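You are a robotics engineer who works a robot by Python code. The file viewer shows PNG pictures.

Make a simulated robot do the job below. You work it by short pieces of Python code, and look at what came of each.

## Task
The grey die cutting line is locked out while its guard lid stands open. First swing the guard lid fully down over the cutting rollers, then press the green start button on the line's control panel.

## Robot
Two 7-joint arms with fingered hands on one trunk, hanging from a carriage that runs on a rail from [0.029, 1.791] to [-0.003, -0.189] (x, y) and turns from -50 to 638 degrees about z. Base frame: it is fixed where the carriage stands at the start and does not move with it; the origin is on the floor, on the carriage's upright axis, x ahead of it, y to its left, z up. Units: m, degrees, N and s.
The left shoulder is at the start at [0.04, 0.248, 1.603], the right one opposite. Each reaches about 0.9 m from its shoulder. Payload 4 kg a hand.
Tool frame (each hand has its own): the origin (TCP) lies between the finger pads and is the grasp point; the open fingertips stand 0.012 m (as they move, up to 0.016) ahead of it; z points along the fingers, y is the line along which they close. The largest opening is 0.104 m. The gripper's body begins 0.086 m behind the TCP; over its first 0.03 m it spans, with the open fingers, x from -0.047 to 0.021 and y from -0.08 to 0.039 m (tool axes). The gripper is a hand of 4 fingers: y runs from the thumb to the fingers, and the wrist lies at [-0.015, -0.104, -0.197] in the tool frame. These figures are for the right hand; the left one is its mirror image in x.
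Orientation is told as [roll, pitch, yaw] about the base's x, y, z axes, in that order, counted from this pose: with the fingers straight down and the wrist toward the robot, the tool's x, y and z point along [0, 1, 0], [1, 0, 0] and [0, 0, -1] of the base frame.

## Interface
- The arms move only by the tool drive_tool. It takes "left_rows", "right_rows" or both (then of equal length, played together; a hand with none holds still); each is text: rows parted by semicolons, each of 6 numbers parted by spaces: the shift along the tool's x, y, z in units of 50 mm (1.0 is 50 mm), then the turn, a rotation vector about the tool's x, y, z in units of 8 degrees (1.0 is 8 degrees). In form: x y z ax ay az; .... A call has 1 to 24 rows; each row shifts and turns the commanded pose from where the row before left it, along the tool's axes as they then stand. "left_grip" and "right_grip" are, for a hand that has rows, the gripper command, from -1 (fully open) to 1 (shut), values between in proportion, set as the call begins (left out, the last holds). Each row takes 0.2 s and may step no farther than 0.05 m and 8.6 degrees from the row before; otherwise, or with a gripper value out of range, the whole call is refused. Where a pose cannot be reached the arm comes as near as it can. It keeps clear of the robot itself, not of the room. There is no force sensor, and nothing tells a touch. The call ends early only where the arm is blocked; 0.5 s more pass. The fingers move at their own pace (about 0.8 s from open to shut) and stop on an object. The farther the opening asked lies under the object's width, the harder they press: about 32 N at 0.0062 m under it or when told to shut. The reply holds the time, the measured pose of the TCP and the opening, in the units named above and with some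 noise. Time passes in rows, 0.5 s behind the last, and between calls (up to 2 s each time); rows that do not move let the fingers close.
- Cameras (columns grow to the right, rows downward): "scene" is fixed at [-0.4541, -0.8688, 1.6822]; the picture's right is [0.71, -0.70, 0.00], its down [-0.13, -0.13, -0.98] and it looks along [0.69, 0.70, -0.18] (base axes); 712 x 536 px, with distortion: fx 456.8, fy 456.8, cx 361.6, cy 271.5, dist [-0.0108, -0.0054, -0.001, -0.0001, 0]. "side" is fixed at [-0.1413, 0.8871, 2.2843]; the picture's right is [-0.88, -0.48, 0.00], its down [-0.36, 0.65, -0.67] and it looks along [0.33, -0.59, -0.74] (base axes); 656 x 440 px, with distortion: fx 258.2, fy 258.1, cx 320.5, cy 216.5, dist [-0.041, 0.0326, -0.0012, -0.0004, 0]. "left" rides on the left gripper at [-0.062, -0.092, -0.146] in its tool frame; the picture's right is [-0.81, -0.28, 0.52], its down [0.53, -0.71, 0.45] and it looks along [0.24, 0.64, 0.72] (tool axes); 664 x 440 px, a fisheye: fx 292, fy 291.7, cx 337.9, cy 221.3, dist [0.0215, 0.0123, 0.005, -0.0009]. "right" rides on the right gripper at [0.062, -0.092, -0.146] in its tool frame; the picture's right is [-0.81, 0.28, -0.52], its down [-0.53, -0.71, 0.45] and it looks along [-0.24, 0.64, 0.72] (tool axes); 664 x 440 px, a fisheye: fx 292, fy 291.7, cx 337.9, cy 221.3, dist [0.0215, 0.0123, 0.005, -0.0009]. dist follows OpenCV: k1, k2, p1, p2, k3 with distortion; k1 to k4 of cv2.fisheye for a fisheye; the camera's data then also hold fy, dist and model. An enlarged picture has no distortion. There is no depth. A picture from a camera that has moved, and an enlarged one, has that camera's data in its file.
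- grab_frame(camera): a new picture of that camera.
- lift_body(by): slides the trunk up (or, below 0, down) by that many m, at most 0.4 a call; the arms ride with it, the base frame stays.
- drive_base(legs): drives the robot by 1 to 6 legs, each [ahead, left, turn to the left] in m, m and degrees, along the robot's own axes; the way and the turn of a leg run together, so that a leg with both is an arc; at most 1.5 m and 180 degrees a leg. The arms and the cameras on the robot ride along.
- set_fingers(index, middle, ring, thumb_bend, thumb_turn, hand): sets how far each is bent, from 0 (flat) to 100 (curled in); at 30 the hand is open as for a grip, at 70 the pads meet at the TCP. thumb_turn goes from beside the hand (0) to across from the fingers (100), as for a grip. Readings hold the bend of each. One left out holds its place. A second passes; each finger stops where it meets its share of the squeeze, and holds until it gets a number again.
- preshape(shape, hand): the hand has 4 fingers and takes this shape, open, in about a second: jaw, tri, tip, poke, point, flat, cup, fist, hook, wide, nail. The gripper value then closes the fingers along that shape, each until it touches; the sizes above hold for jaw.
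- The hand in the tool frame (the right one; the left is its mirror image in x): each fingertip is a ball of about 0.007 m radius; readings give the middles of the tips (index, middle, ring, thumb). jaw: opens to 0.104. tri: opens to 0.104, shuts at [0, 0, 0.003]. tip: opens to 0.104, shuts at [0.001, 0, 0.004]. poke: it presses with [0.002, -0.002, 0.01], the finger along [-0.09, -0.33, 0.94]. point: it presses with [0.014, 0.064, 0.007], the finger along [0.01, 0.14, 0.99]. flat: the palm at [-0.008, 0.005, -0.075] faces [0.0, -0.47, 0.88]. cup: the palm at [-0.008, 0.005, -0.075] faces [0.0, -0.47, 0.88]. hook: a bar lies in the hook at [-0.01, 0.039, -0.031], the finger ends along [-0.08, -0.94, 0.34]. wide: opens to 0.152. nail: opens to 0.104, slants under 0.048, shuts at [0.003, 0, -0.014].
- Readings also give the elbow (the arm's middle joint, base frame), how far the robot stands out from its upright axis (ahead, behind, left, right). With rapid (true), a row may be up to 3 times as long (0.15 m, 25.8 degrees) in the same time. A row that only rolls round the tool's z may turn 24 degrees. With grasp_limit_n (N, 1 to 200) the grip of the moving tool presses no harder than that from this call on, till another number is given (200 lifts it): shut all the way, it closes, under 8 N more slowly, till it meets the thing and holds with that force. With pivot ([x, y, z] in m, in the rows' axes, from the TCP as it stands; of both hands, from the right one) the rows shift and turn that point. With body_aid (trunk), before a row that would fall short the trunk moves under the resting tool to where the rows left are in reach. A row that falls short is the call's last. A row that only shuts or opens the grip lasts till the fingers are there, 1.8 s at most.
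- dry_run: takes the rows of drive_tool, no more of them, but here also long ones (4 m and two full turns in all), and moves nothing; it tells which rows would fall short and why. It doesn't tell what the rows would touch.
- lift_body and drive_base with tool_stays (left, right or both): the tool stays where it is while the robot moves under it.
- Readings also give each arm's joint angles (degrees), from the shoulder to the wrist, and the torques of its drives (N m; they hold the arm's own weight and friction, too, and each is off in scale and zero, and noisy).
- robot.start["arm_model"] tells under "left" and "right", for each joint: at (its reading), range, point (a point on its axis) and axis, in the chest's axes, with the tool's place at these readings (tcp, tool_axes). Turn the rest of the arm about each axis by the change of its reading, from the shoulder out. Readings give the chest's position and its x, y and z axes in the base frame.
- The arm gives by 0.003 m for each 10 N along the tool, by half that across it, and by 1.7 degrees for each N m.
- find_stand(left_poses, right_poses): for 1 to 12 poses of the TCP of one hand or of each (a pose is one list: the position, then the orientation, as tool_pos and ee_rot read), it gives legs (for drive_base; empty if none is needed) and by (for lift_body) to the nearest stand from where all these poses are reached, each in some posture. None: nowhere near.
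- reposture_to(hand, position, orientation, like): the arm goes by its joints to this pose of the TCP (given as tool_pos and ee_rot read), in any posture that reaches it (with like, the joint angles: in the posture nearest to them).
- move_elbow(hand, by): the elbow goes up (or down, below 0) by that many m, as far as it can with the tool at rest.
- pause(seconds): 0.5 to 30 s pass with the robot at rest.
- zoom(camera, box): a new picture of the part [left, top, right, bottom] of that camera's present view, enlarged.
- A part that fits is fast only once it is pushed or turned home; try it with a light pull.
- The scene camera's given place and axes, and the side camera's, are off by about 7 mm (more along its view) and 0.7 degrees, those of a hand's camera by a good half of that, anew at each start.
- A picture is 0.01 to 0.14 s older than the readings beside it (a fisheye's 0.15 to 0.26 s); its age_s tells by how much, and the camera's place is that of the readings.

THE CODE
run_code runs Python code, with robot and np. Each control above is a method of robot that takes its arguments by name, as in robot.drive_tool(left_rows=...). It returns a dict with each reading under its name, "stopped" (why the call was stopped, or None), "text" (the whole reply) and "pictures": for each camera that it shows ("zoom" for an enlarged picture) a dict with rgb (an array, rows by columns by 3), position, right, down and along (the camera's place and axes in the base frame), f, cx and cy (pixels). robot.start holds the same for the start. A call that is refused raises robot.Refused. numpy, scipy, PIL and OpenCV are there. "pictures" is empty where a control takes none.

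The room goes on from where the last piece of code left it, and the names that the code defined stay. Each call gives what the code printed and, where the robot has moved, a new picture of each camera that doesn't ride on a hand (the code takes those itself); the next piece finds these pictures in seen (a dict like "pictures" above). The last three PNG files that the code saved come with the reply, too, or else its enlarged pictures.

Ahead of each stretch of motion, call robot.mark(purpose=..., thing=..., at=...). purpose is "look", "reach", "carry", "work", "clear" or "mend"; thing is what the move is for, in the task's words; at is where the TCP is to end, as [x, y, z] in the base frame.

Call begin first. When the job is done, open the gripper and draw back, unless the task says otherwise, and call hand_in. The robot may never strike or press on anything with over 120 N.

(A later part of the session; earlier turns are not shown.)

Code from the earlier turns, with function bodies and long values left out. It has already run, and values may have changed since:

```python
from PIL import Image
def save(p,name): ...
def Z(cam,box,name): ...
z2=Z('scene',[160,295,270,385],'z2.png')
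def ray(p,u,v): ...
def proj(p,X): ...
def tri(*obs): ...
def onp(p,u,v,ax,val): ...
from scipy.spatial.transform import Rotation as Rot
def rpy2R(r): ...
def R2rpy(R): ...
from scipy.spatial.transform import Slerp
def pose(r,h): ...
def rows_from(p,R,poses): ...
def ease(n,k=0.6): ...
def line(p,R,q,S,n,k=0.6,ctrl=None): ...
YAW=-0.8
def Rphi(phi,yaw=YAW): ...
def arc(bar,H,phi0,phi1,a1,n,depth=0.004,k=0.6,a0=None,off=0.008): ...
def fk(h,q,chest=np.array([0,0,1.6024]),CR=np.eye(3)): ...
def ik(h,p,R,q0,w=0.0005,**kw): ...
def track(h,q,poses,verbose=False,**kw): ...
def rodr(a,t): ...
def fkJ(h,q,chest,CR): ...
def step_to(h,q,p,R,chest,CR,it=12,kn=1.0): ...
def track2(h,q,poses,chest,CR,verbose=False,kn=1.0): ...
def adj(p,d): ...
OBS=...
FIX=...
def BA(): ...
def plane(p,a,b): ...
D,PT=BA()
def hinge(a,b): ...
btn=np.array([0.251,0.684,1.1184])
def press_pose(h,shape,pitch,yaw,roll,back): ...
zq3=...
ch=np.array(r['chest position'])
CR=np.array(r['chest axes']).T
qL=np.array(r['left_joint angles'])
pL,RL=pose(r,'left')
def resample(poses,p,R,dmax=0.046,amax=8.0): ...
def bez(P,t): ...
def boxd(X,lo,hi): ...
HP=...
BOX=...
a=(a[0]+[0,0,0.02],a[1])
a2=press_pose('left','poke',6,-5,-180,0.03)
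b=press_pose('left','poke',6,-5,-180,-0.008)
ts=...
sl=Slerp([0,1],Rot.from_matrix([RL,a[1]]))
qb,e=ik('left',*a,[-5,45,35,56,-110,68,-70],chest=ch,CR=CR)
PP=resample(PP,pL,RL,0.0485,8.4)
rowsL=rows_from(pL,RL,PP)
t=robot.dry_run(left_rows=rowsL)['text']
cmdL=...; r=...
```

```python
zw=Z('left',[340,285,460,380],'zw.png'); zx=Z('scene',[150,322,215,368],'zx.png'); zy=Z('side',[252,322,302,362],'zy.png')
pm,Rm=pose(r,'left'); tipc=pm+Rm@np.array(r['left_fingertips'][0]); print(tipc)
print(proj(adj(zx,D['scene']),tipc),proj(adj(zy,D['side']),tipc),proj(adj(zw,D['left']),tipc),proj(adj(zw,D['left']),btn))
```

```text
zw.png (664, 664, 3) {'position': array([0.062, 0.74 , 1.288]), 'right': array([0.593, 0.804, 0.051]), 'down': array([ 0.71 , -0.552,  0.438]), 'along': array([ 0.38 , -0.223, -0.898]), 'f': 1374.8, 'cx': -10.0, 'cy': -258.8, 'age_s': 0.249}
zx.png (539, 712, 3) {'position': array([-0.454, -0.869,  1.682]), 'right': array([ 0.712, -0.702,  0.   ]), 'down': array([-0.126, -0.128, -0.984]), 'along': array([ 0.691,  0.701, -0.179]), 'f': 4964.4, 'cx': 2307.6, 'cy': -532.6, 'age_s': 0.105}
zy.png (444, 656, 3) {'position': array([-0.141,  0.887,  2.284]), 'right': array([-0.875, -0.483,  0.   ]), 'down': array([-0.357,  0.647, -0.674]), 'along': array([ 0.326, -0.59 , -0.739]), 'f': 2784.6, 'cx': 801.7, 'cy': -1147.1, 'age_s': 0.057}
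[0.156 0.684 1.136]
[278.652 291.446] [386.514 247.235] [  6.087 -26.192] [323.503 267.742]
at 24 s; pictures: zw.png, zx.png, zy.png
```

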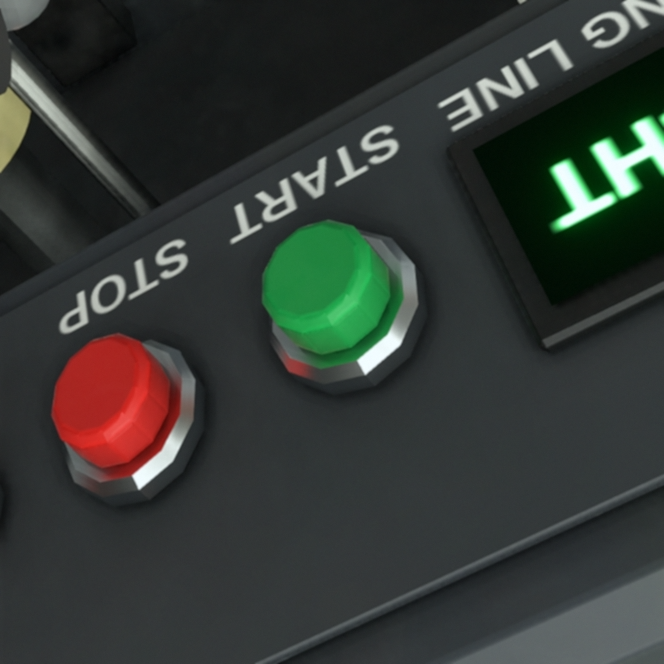

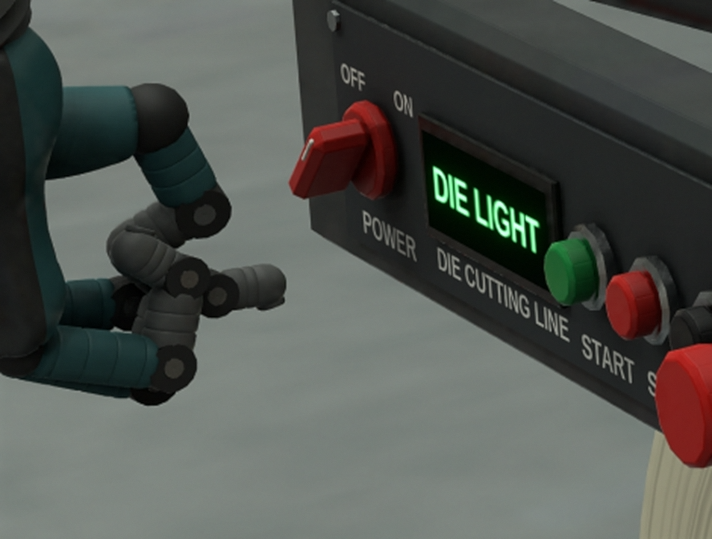

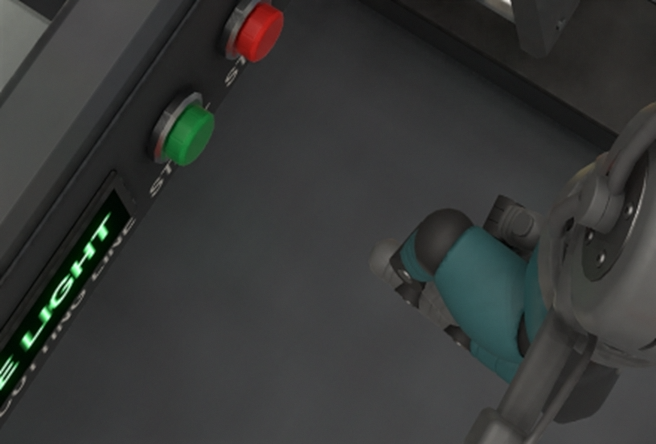

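```python
OBS['green']=[('scene',zx,559,272,3),('side',zy,196,138,3),('left',zw,313,273,3)]
OBS['red']=[('scene',zx,621,306,3),('side',zy,266,33,3),('left',zw,102,388,3)]
FIX+= [('scene',zx,265,286,4,tipc),('side',zy,387,260,4,tipc)]
D,PT=BA()
tv=tri((adj(zx,D['scene']),265,286),(adj(zy,D['side']),387,260))[0]
gv=tri((adj(zx,D['scene']),559,272),(adj(zy,D['side']),196,138))[0]
print('tip seen',tv,'tip read',tipc,'green rel',(gv-tv+tipc).round(4),'green',PT['green'].round(4).tolist())
print('bezel centre',tri((adj(zw,D['left']),346,309),(adj(zx,D['scene']),583,268)))
```

```text
foot+ [0.7022, -0.5007, 1.5565] [[0.0, 0.0], [-0.0, 0.0], [1.0, -0.0], [-1.0, -1.0]]
foot- [0.7005, -0.6211, 1.5574] [[0.0, -0.0], [-0.0, 1.0]]
cb+ [0.7147, -0.3526, 1.5613] [[-0.0, 0.0], [1.0, -0.0], [-1.0, -1.0], [0.0, 0.0]]
cf+ [0.6958, -0.3522, 1.5504] [[-1.0, -0.0], [0.0, -1.0], [-0.0, 1.0], [1.0, 0.0]]
cb- [0.7165, -0.7823, 1.5543] [[-1.0, -0.0], [0.0, 0.0]]
cf- [0.6951, -0.781, 1.5436] [[-0.0, -0.0], [0.0, 0.0]]
lidfoot_in [0.9028, -0.3754, 1.1883] [[-0.0, -0.0], [0.0, 0.0]]
lidfoot_out [0.9044, -0.3563, 1.1866] [[0.0, 1.0], [4.0, 1.0], [-6.0, -5.0]]
lidfoot-in [0.9013, -0.764, 1.1812] [[1.0, 0.0], [0.0, -1.0]]
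tfront+ [0.4836, -0.3286, 1.1692] [[-1.0, -1.0], [1.0, -0.0], [-0.0, 0.0]]
screw [0.4622, -0.3466, 1.1397] [[-0.0, -0.0], [-0.0, 0.0], [0.0, 0.0]]
knob [0.4497, -0.5759, 1.1376] [[1.0, 2.0], [3.0, 1.0], [0.0, -2.0], [-1.0, 0.0]]
postb [0.4543, -0.7948, 1.2976] [[-1.0, 1.0], [-2.0, -2.0], [1.0, 1.0]]
postf [0.3891, -0.7931, 1.2979] [[1.0, -1.0], [2.0, 2.0], [-2.0, -1.0]]
green [0.2527, 0.68, 1.117] [[0.0, 0.0], [2.0, -0.0], [1.0, 0.0]]
red [0.2526, 0.6347, 1.1168] [[1.0, -1.0], [-1.0, 3.0], [-1.0, 0.0]]
ps1 [0.2632, 0.5004, 1.1579] [[0.0, -0.0], [1.0, 1.0]]
ps2 [0.2703, 0.8914, 1.1568] [[-1.0, 0.0], [-1.0, -1.0]]
hub [0.4149, -0.0996, 1.4514] [[2.0, -1.0], [-3.0, -1.0], [-1.0, 1.0], [-1.0, 0.0]]
cb+2 [0.4987, -0.3489, 1.2532] [[-0.0, 0.0], [0.0, 0.0]]
cf+2 [0.4924, -0.351, 1.2309] [[0.0, -0.0], [-0.0, 0.0]]
tfront- [0.4743, -0.7791, 1.1728] [[-1.0, 0.0], [1.0, 0.0]]
screw- [0.4557, -0.7677, 1.1403] [[0.0, -1.0], [-0.0, 1.0]]
foot-2 [0.4708, -0.6241, 1.2483] [[-0.0, 5.0], [1.0, -4.0]]
fix [0.92  1.617]
fix [-0.656  0.842]
fix [-2.982 -0.293]
fix [ 2.007 -5.13 ]
fix [-0.235  0.288]
fix [ 0.116 -2.518]
scene [ 0.359 -1.257  4.74 ] [-0.136  0.169  0.364]
side [-1.95  -2.238  3.144] [-0.167  0.039  0.295]
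left [-1.06   0.706 -2.073] [0.023 0.09  0.087]
right [-0.335  0.904  3.361] [-0.168  0.396 -0.035]
tip seen [0.156 0.684 1.136] tip read [0.156 0.684 1.136] green rel [0.253 0.68  1.117] green [0.2527, 0.68, 1.117]
bezel centre (array([0.262, 0.68 , 1.117]), [0.0012, 0.0012])
at 24 s; pictures: none, as the robot has not moved
```

```python
btn=np.array([0.2527,0.680,1.117]); ex=np.array([np.cos(np.radians(YAW)),np.sin(np.radians(YAW)),0])
touch=cmdL[0]+(btn-ex*0.007-tipc); SL=cmdL[1]
P6=[(touch-ex*d+[0,dy,dz],SL) for d,dy,dz in ((0.078,0.002,0.012),(0.058,0.0005,0.004),(0.036,0,0.0005),(0.018,0,0),(0.007,0,0),(0.0,0,0),(-0.0045,0,0),(-0.008,0,0))]
t=robot.dry_run(left_rows=rows_from(*cmdL,P6))['text']; print(t)
if t.startswith('every'):
    robot.mark(purpose='work',thing='green start button',at=[float(x) for x in P6[-1][0]])
    r=robot.drive_tool(left_rows=rows_from(*cmdL,P6)); cmdL=P6[-1]
    print({k:v for k,v in r.items() if k.startswith('left') or k=='stopped'}); pm,Rm=pose(r,'left'); print(cmdL[0],pm+Rm@np.array(r['left_fingertips'][0]))
    L3=robot.grab_frame(camera='left')['pictures']['left']; save(L3,'left3.png')
    zx2=Z('scene',[165,322,230,368],'zx2.png'); zy2=Z('side',[242,322,292,362],'zy2.png')
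```

```text
every row is in reach
left fingertips at the last pose, as now bent (base frame): [[0.258, 0.682, 1.12], [0.214, 0.671, 1.144], [0.208, 0.655, 1.151], [0.22, 0.686, 1.142]]
{'stopped': None, 'left_tool_pos': [0.2473, 0.6805, 1.1199], 'left_ee_rot': [-3.6, 64.4, 176.2], 'left_finger_gap': 0.0, 'left_shape': 'poke', 'left_bend': [71.0, 93.0, 95.0, 100.0, 100.0], 'left_fingertips': [[-0.0017, -0.0007, 0.0026], [0.0089, -0.0026, -0.0471], [0.0251, -0.0069, -0.055], [-0.0061, -0.0023, -0.0414]], 'left_joint angles': [57.9, 85.8, -116.6, 61.7, -8.3, 28.0, -90.0], 'left_joint torques': [10.69, 8.6, 8.63, -3.01, 0.57, -0.45, -0.12], 'left_elbow': [-0.0172, 0.4644, 1.5591], "left joints allow a turn about the tool's z of": [20.0, -40.0]}
[0.253 0.678 1.122] [0.25  0.682 1.119]
zx2.png (539, 712, 3) {'position': array([-0.454, -0.869,  1.682]), 'right': array([ 0.712, -0.702,  0.   ]), 'down': array([-0.126, -0.128, -0.984]), 'along': array([ 0.691,  0.701, -0.179]), 'f': 4970.7, 'cx': 2145.9, 'cy': -533.6, 'age_s': 0.091}
zy2.png (444, 656, 3) {'position': array([-0.141,  0.887,  2.284]), 'right': array([-0.875, -0.483,  0.   ]), 'down': array([-0.357,  0.647, -0.674]), 'along': array([ 0.326, -0.59 , -0.739]), 'f': 2784.6, 'cx': 911.2, 'cy': -1147.1, 'age_s': 0.054}
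at 27 s; pictures: scene, side, left3.png, zx2.png, zy2.png
```

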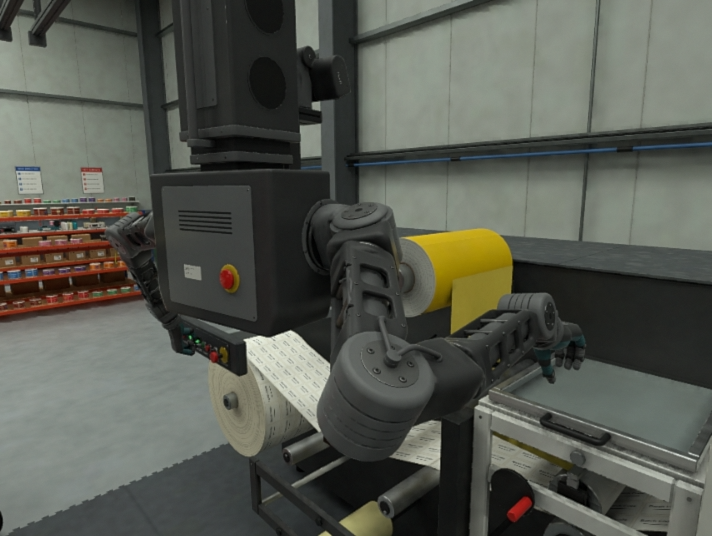

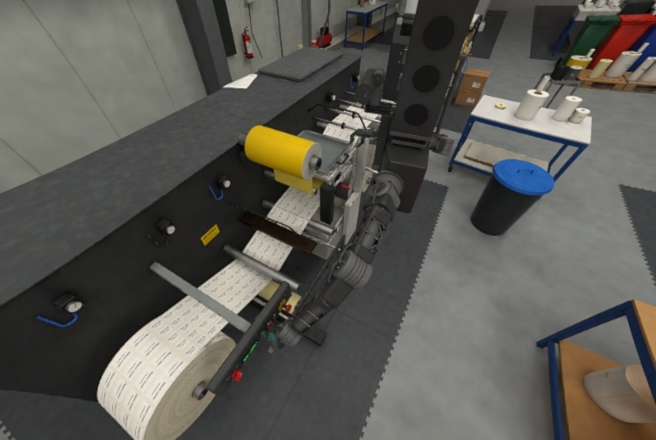

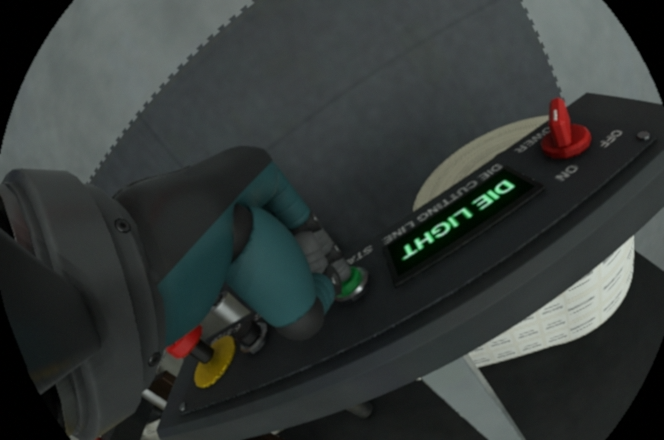

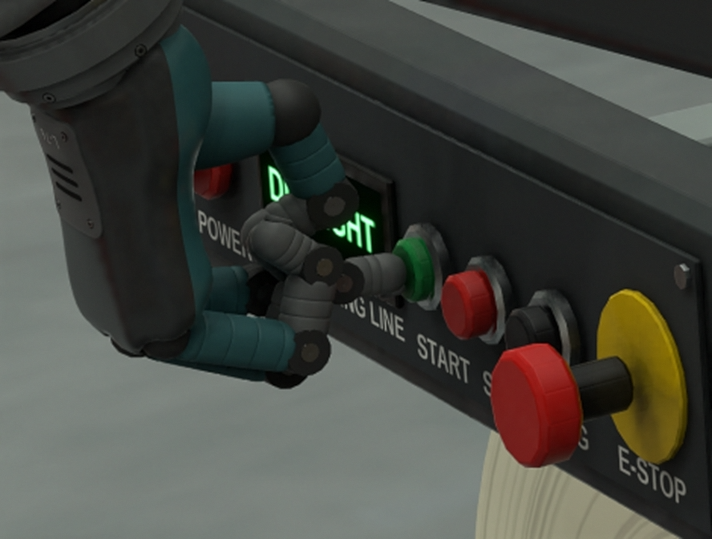

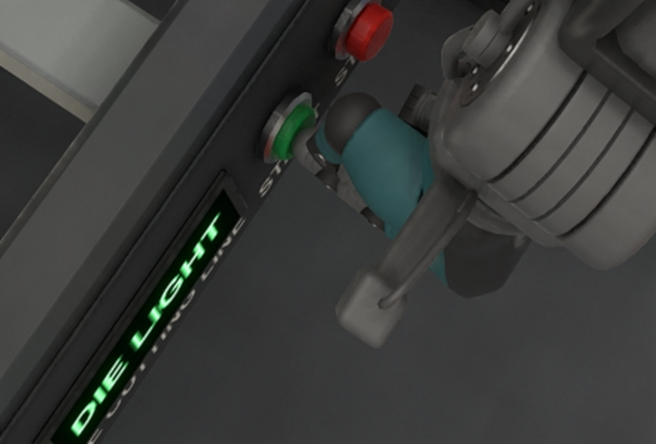

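```python
zx3=Z('scene',[165,322,230,368],'zx3.png')
s1=robot.grab_frame(camera='scene'); print(s1.get('clock'),s1['text'][:200]); s1=s1['pictures']['scene']
zp4=Z('scene',[460,320,712,510],'zp4.png')
A_=zx['rgb'][190:340,500:680]; B_=zx3['rgb'][189:339,338:518]
im=np.vstack([A_,B_]); Image.fromarray(im).resize((720,1200),Image.BICUBIC).save('cmp.png')
d=np.abs(s1['rgb'].astype(int)-robot.start['pictures']['scene']['rgb'].astype(int)).sum(2)
Image.fromarray(np.clip(d*3,0,255).astype(np.uint8)).save('diff.png')
```

```text
zx3.png (539, 712, 3) {'position': array([-0.454, -0.869,  1.682]), 'right': array([ 0.712, -0.702,  0.   ]), 'down': array([-0.126, -0.128, -0.984]), 'along': array([ 0.691,  0.701, -0.179]), 'f': 4970.7, 'cx': 2145.9, 'cy': -533.6, 'age_s': 0.074}
None taken
zp4.png (539, 712, 3) {'position': array([-0.454, -0.869,  1.682]), 'right': array([ 0.712, -0.702,  0.   ]), 'down': array([-0.126, -0.128, -0.984]), 'along': array([ 0.691,  0.701, -0.179]), 'f': 1264.0, 'cx': -272.7, 'cy': -133.4, 'age_s': 0.085}
at 30 s; pictures: zp4.png, cmp.png, diff.png
```

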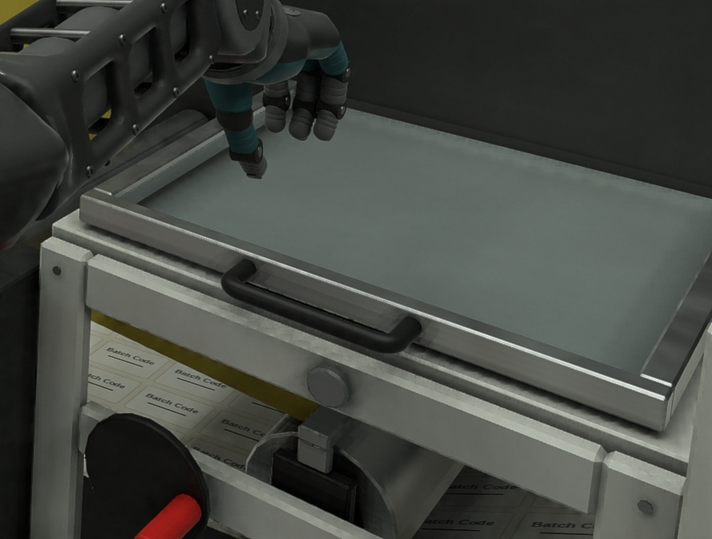

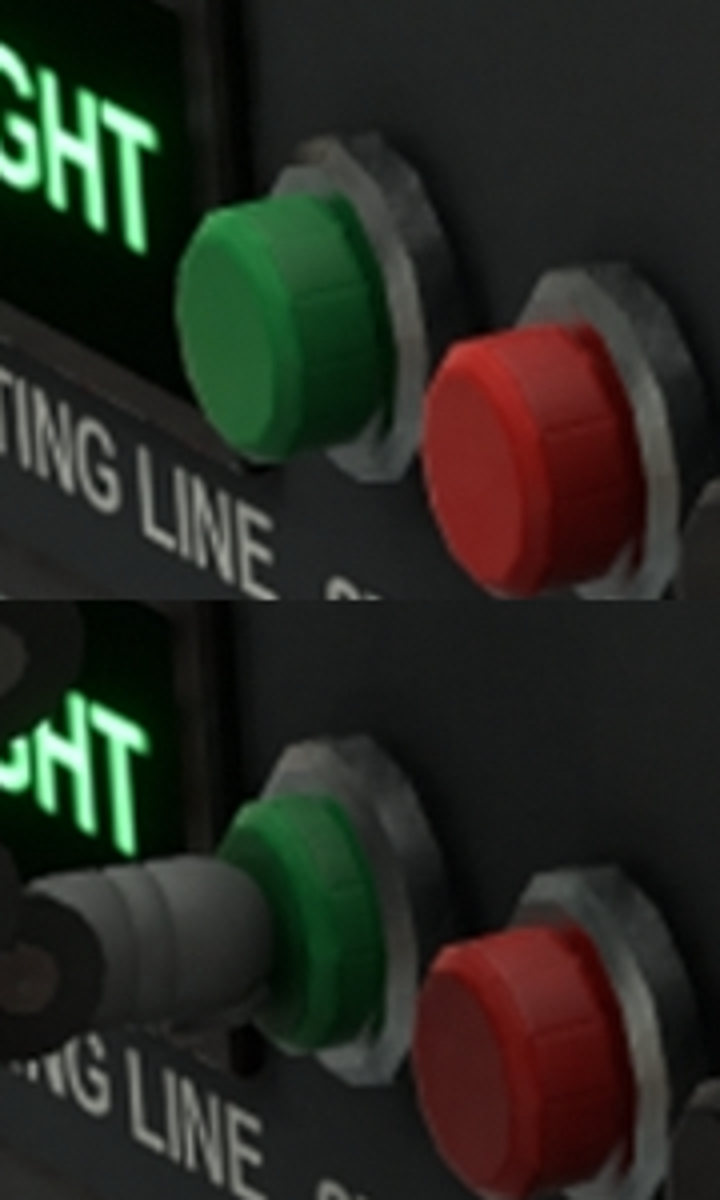

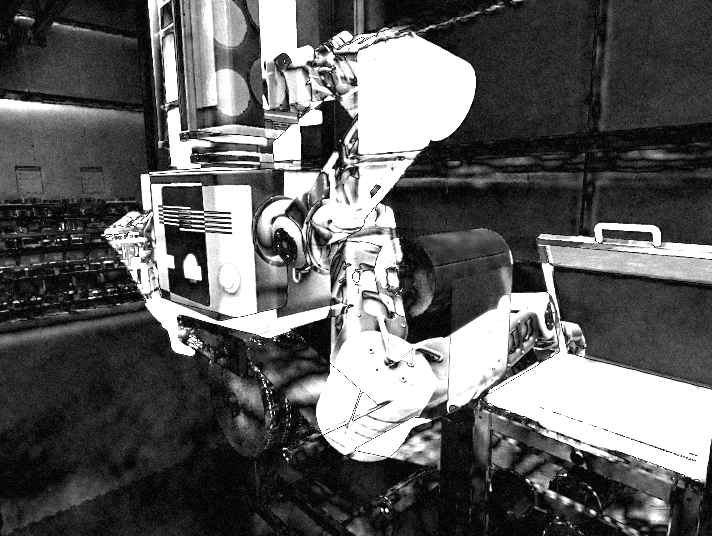

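```python
P7=[(cmdL[0]+ex*0.003,SL)]
r=robot.drive_tool(left_rows=rows_from(*cmdL,P7)); cmdL=P7[-1]
print({k:v for k,v in r.items() if k.startswith('left') or k=='stopped'}); pm,Rm=pose(r,'left'); print(cmdL[0],(pm+Rm@np.array(r['left_fingertips'][0])).round(4).tolist())
zx4=Z('scene',[165,322,230,368],'zx4.png')
im=np.vstack([zx3['rgb'][189:339,338:518],zx4['rgb'][189:339,338:518]]); Image.fromarray(im).resize((720,1200),Image.BICUBIC).save('cmp.png')
L4=robot.grab_frame(camera='left')['pictures']['left']; save(L4,'left4.png')
```

```text
{'stopped': None, 'left_tool_pos': [0.2469, 0.6802, 1.1209], 'left_ee_rot': [-3.8, 64.2, 176.1], 'left_finger_gap': 0.0, 'left_shape': 'poke', 'left_bend': [71.0, 93.0, 95.0, 100.0, 100.0], 'left_fingertips': [[-0.0024, 0.001, 0.003], [0.0089, -0.0026, -0.0471], [0.0251, -0.0069, -0.055], [-0.0061, -0.0023, -0.0414]], 'left_joint angles': [57.9, 85.6, -116.6, 61.6, -8.8, 27.9, -89.5], 'left_joint torques': [12.08, 5.55, 10.02, -1.91, 0.77, -0.27, -0.23], 'left_elbow': [-0.0169, 0.4641, 1.5625], "left joints allow a turn about the tool's z of": [20.0, -30.0]}
[0.256 0.678 1.122] [0.2492, 0.6826, 1.1188]
zx4.png (539, 712, 3) {'position': array([-0.454, -0.869,  1.682]), 'right': array([ 0.712, -0.702,  0.   ]), 'down': array([-0.126, -0.128, -0.984]), 'along': array([ 0.691,  0.701, -0.179]), 'f': 4970.7, 'cx': 2145.9, 'cy': -533.6, 'age_s': 0.076}
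at 33 s; pictures: scene, side, zx4.png, cmp.png, left4.png
```

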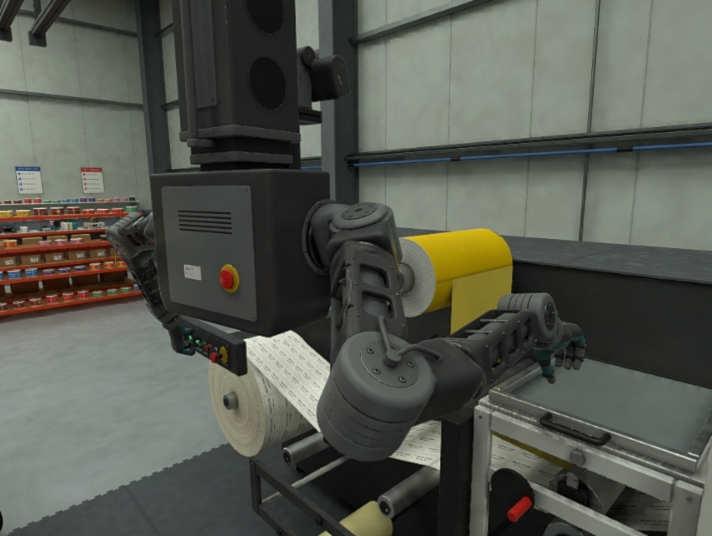

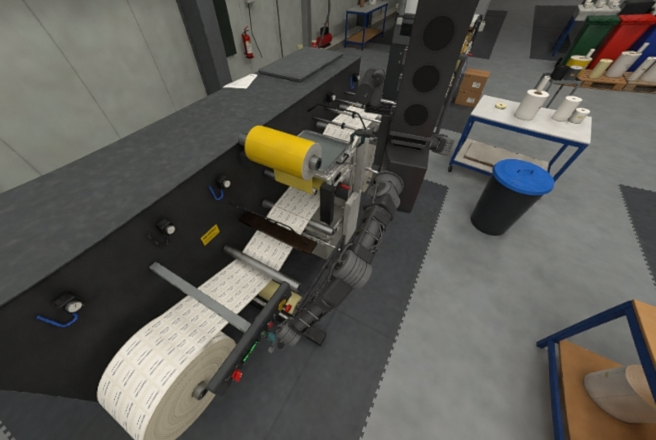

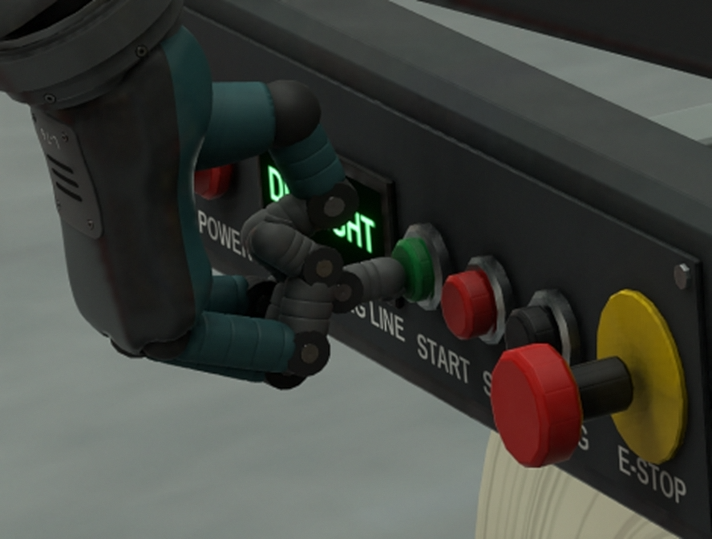

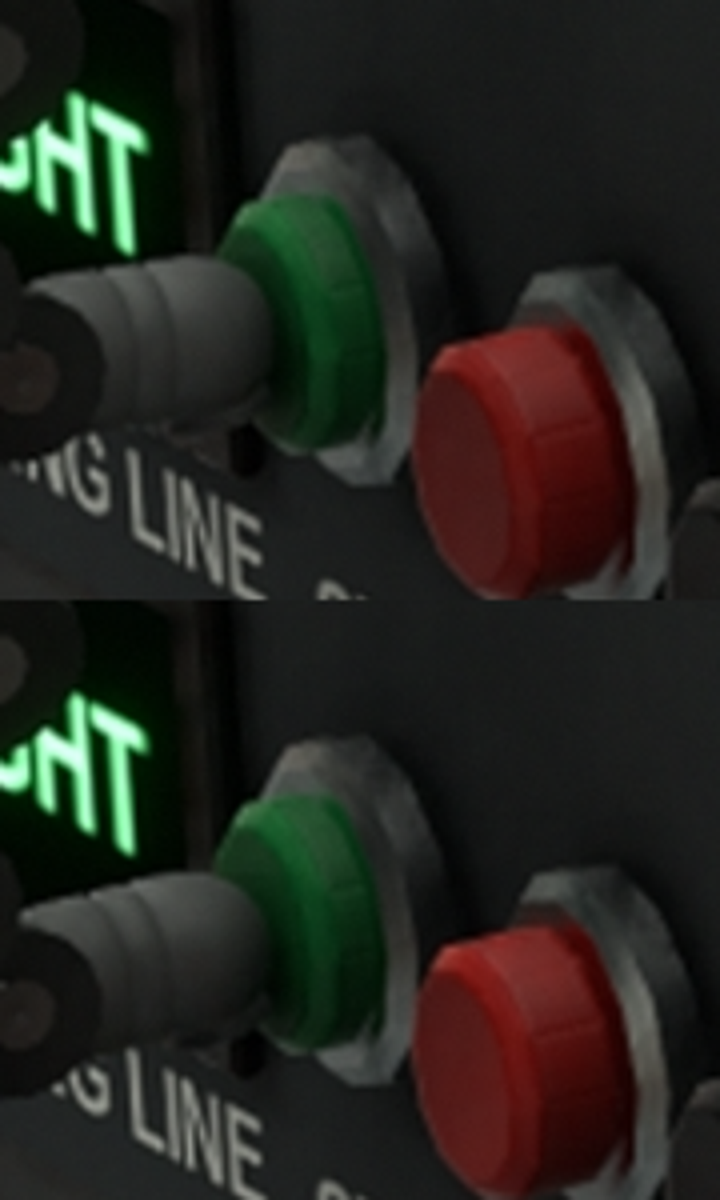

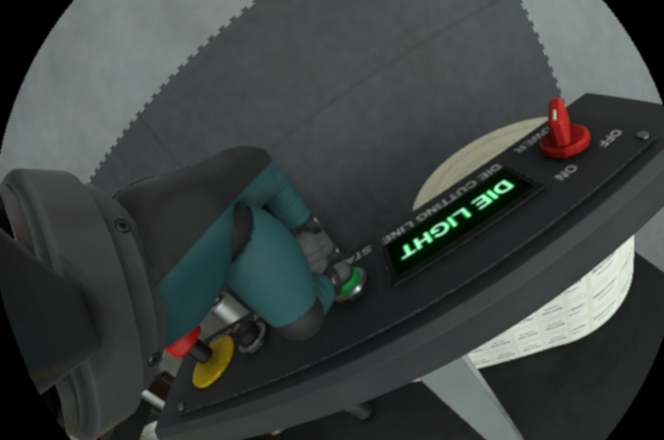

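```python
endL=touch-ex*0.14+np.array([0,-0.02,0.05])
P8=line(cmdL[0],SL,endL,SL,7,k=0.7,ctrl=touch-ex*0.09)
t=robot.dry_run(left_rows=rows_from(*cmdL,P8))['text']; print(t)
if t.startswith('every'):
    robot.mark(purpose='clear',thing='green start button',at=[float(x) for x in endL])
    r=robot.drive_tool(left_rows=rows_from(*cmdL,P8),right_rows='; '.join(['0 0 0 0 0 0']*len(P8)),right_grip=-1); cmdL=P8[-1]
    print(r['text'])
    L5=robot.grab_frame(camera='left')['pictures']['left']; save(L5,'left5.png')
    zq5=Z('scene',[160,295,270,385],'zq5.png'); zp5=Z('scene',[460,320,712,510],'zp5.png')
```

```text
every row is in reach
left fingertips at the last pose, as now bent (base frame): [[0.11, 0.665, 1.169], [0.066, 0.654, 1.194], [0.06, 0.638, 1.201], [0.072, 0.669, 1.192]]
clock: 36.7
left_tool_pos: [0.1064, 0.6621, 1.1715]
left_ee_rot: [-3.5, 64.8, 176.1]
left_finger_gap: 0.0
left_shape: poke
left_bend: [71.0, 93.0, 95.0, 100.0, 100.0]
left_fingertips: [[-0.0025, -0.0004, 0.0027], [0.0089, -0.0026, -0.0471], [0.0251, -0.0069, -0.055], [-0.0061, -0.0023, -0.0414]]
left_joint angles: [54.6, 107.3, -117.3, 79.0, -2.4, 29.6, -105.2]
left_joint torques: [0.38, 13.15, 4.73, -4.01, 0.2, 0.06, -0.12]
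left_elbow: [-0.1183, 0.4436, 1.6262]
right_tool_pos: [0.3911, -0.5462, 1.3393]
right_ee_rot: [0.2, -21.9, -1.0]
right_finger_gap: 0.0959
right_shape: jaw
right_bend: [32.0, 30.0, 30.0, 33.0, 97.0]
right_fingertips: [[0.006, 0.0582, 0.0027], [-0.0113, 0.0594, 0.0045], [-0.0275, 0.0598, 0.0012], [0.0006, -0.0594, 0.0018]]
right_joint angles: [-66.5, 29.1, 56.8, 142.4, -128.6, 35.5, -168.6]
right_joint torques: [-3.66, 5.34, 4.06, 4.82, -0.11, -0.86, -0.07]
right_elbow: [-0.1334, -0.5658, 1.4718]
left joints allow a turn about the tool's z of: [70.0, -60.0]
right joints allow a turn about the tool's z of: [0.0, 0.0]
trunk travel left (down, up): [-0.719, 0.044]
robot x, y, heading: [-0.003, -0.1118, 9.3]
stands out: [0.384, 0.271, 0.838, 0.538]
chest position: [-0.0021, -0.1115, 1.5973]
chest axes: [[0.987, 0.1606, 0.0], [-0.1606, 0.987, 0.0], [0.0, 0.0, 1.0]]
zq5.png (539, 712, 3) {'position': array([-0.454, -0.869,  1.682]), 'right': array([ 0.712, -0.702,  0.   ]), 'down': array([-0.126, -0.128, -0.984]), 'along': array([ 0.691,  0.701, -0.179]), 'f': 2722.1, 'cx': 1231.9, 'cy': -140.5, 'age_s': 0.064}
zp5.png (539, 712, 3) {'position': array([-0.454, -0.869,  1.682]), 'right': array([ 0.712, -0.702,  0.   ]), 'down': array([-0.126, -0.128, -0.984]), 'along': array([ 0.691,  0.701, -0.179]), 'f': 1264.0, 'cx': -272.7, 'cy': -133.4, 'age_s': 0.098}
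at 37 s; pictures: scene, side, left5.png, zq5.png, zp5.png
```

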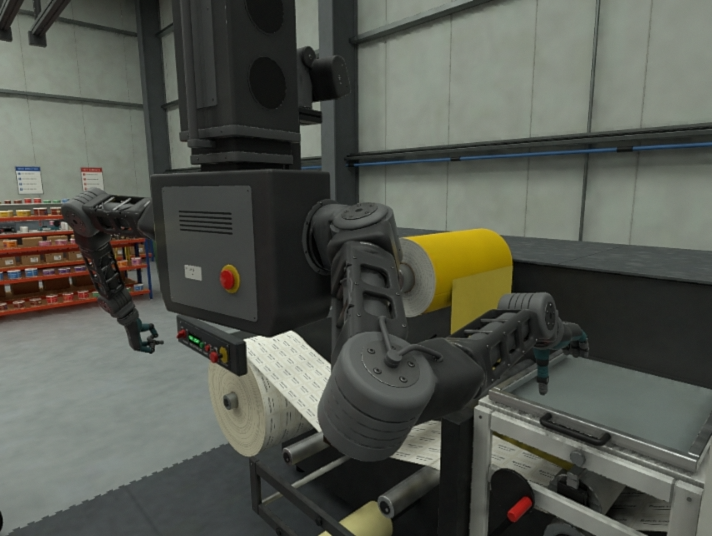

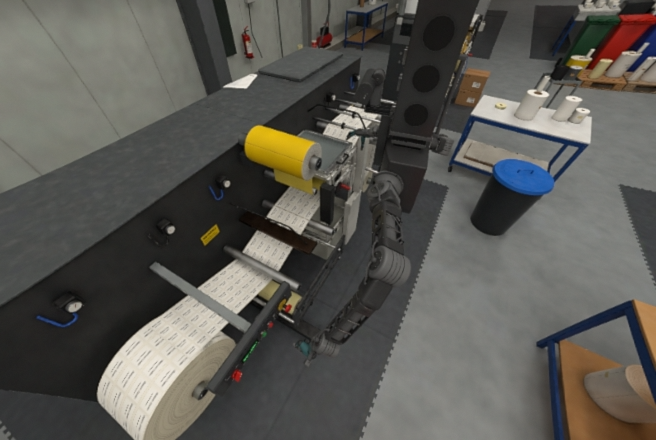

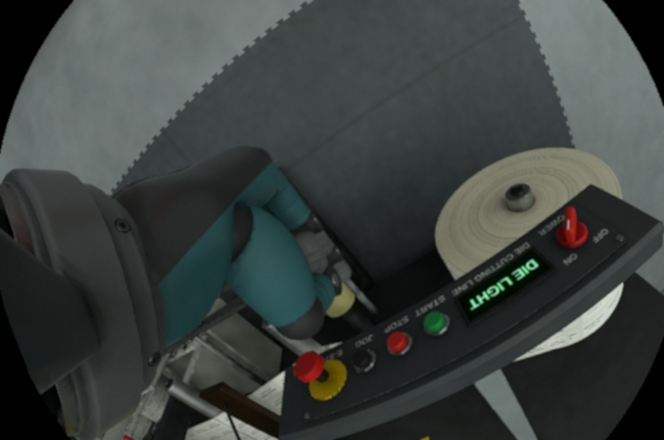

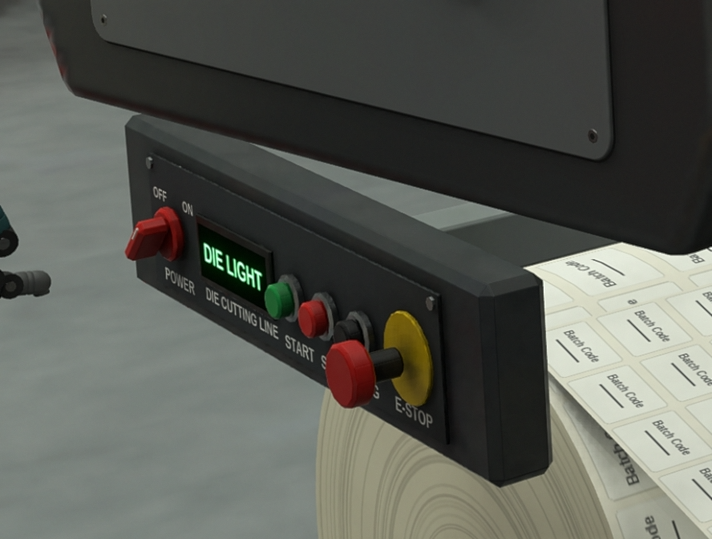

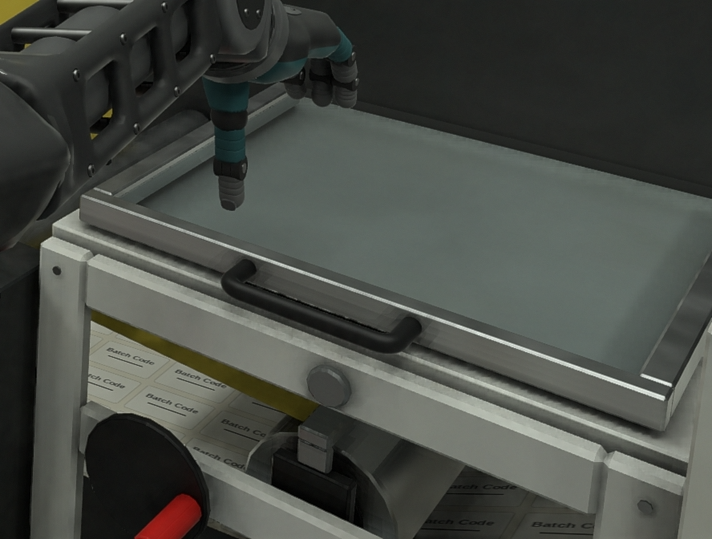

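```python
w1=Z('side',[90,290,250,440],'w1.png')
robot.mark(purpose='clear',thing='green start button',at=[float(x) for x in endL])
r=robot.preshape(shape='jaw',hand='left'); print(r['left_finger_gap'],r['clock'])
w2=Z('side',[90,290,250,440],'w2.png'); zq6=Z('scene',[160,295,270,385],'zq6.png')
im=np.hstack([x['rgb'][220:539,500:712] for x in (z2,zq3,zq5,zq6)]); Image.fromarray(im).save('cmp.png')
Image.fromarray(np.hstack([w1['rgb'],w2['rgb']])).save('w.png')
```

```text
w1.png (444, 656, 3) {'position': array([-0.141,  0.887,  2.284]), 'right': array([-0.875, -0.483,  0.   ]), 'down': array([-0.357,  0.647, -0.674]), 'along': array([ 0.326, -0.59 , -0.739]), 'f': 749.8, 'cx': 769.0, 'cy': -215.0, 'age_s': 0.088}
0.0944 40.2
w2.png (444, 656, 3) {'position': array([-0.141,  0.887,  2.284]), 'right': array([-0.875, -0.483,  0.   ]), 'down': array([-0.357,  0.647, -0.674]), 'along': array([ 0.326, -0.59 , -0.739]), 'f': 749.8, 'cx': 769.0, 'cy': -215.0, 'age_s': 0.052}
zq6.png (539, 712, 3) {'position': array([-0.454, -0.869,  1.682]), 'right': array([ 0.712, -0.702,  0.   ]), 'down': array([-0.126, -0.128, -0.984]), 'along': array([ 0.691,  0.701, -0.179]), 'f': 2722.1, 'cx': 1231.9, 'cy': -140.5, 'age_s': 0.054}
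at 40 s; pictures: scene, side, zq6.png, cmp.png, w.png
```

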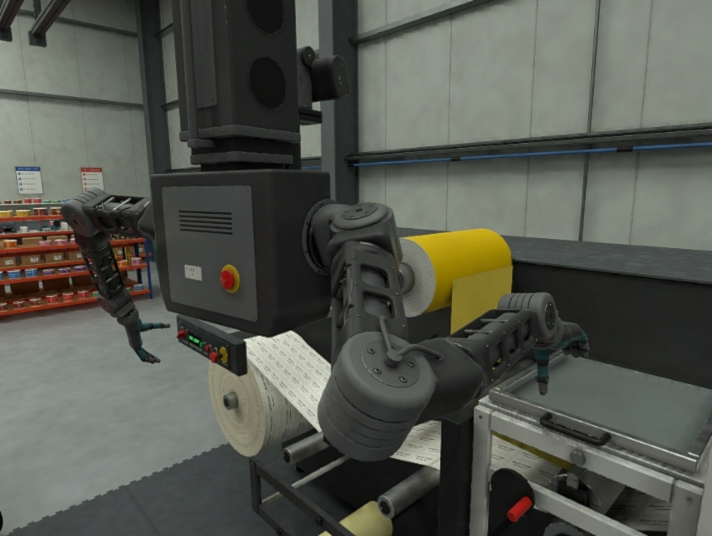

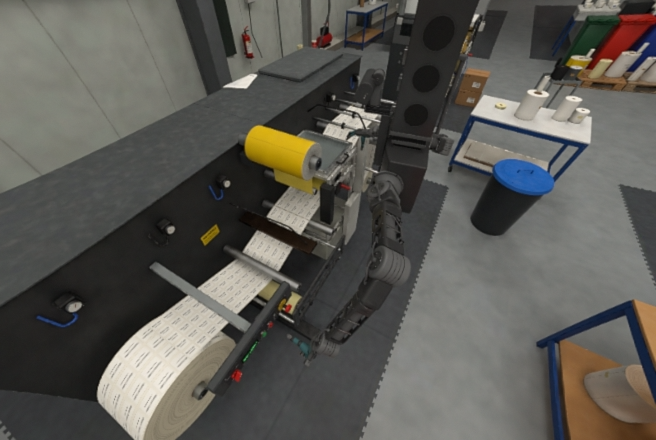

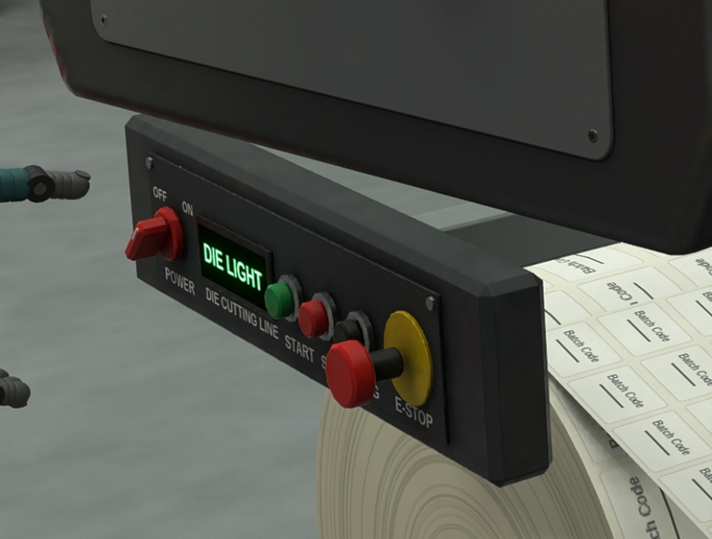

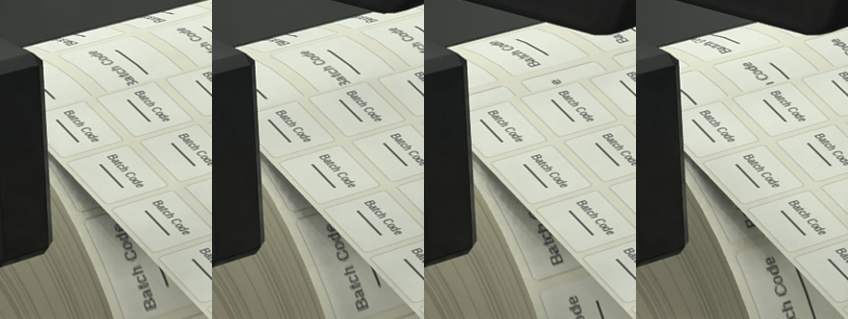

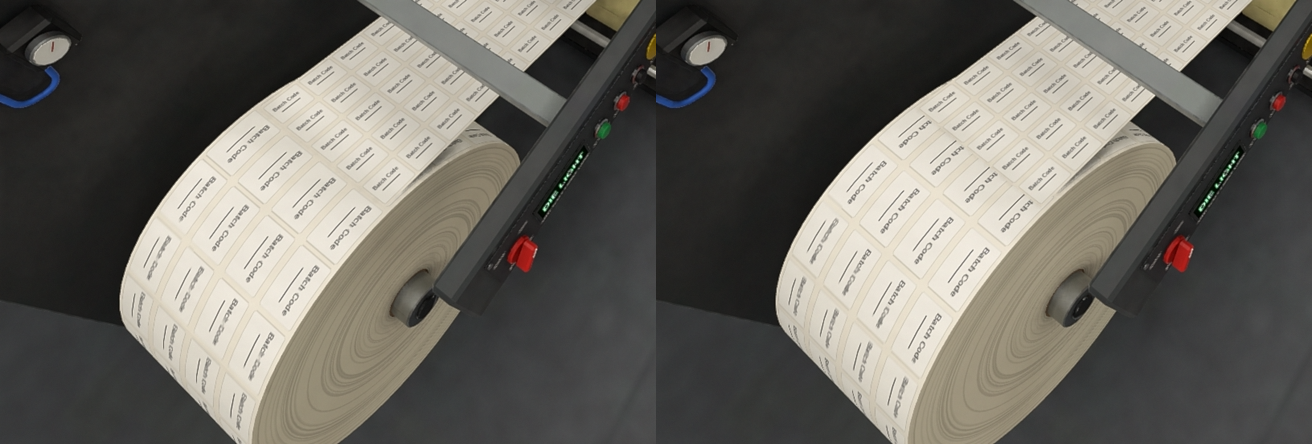

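Request:
hand_in()

```text
Handed in.
```

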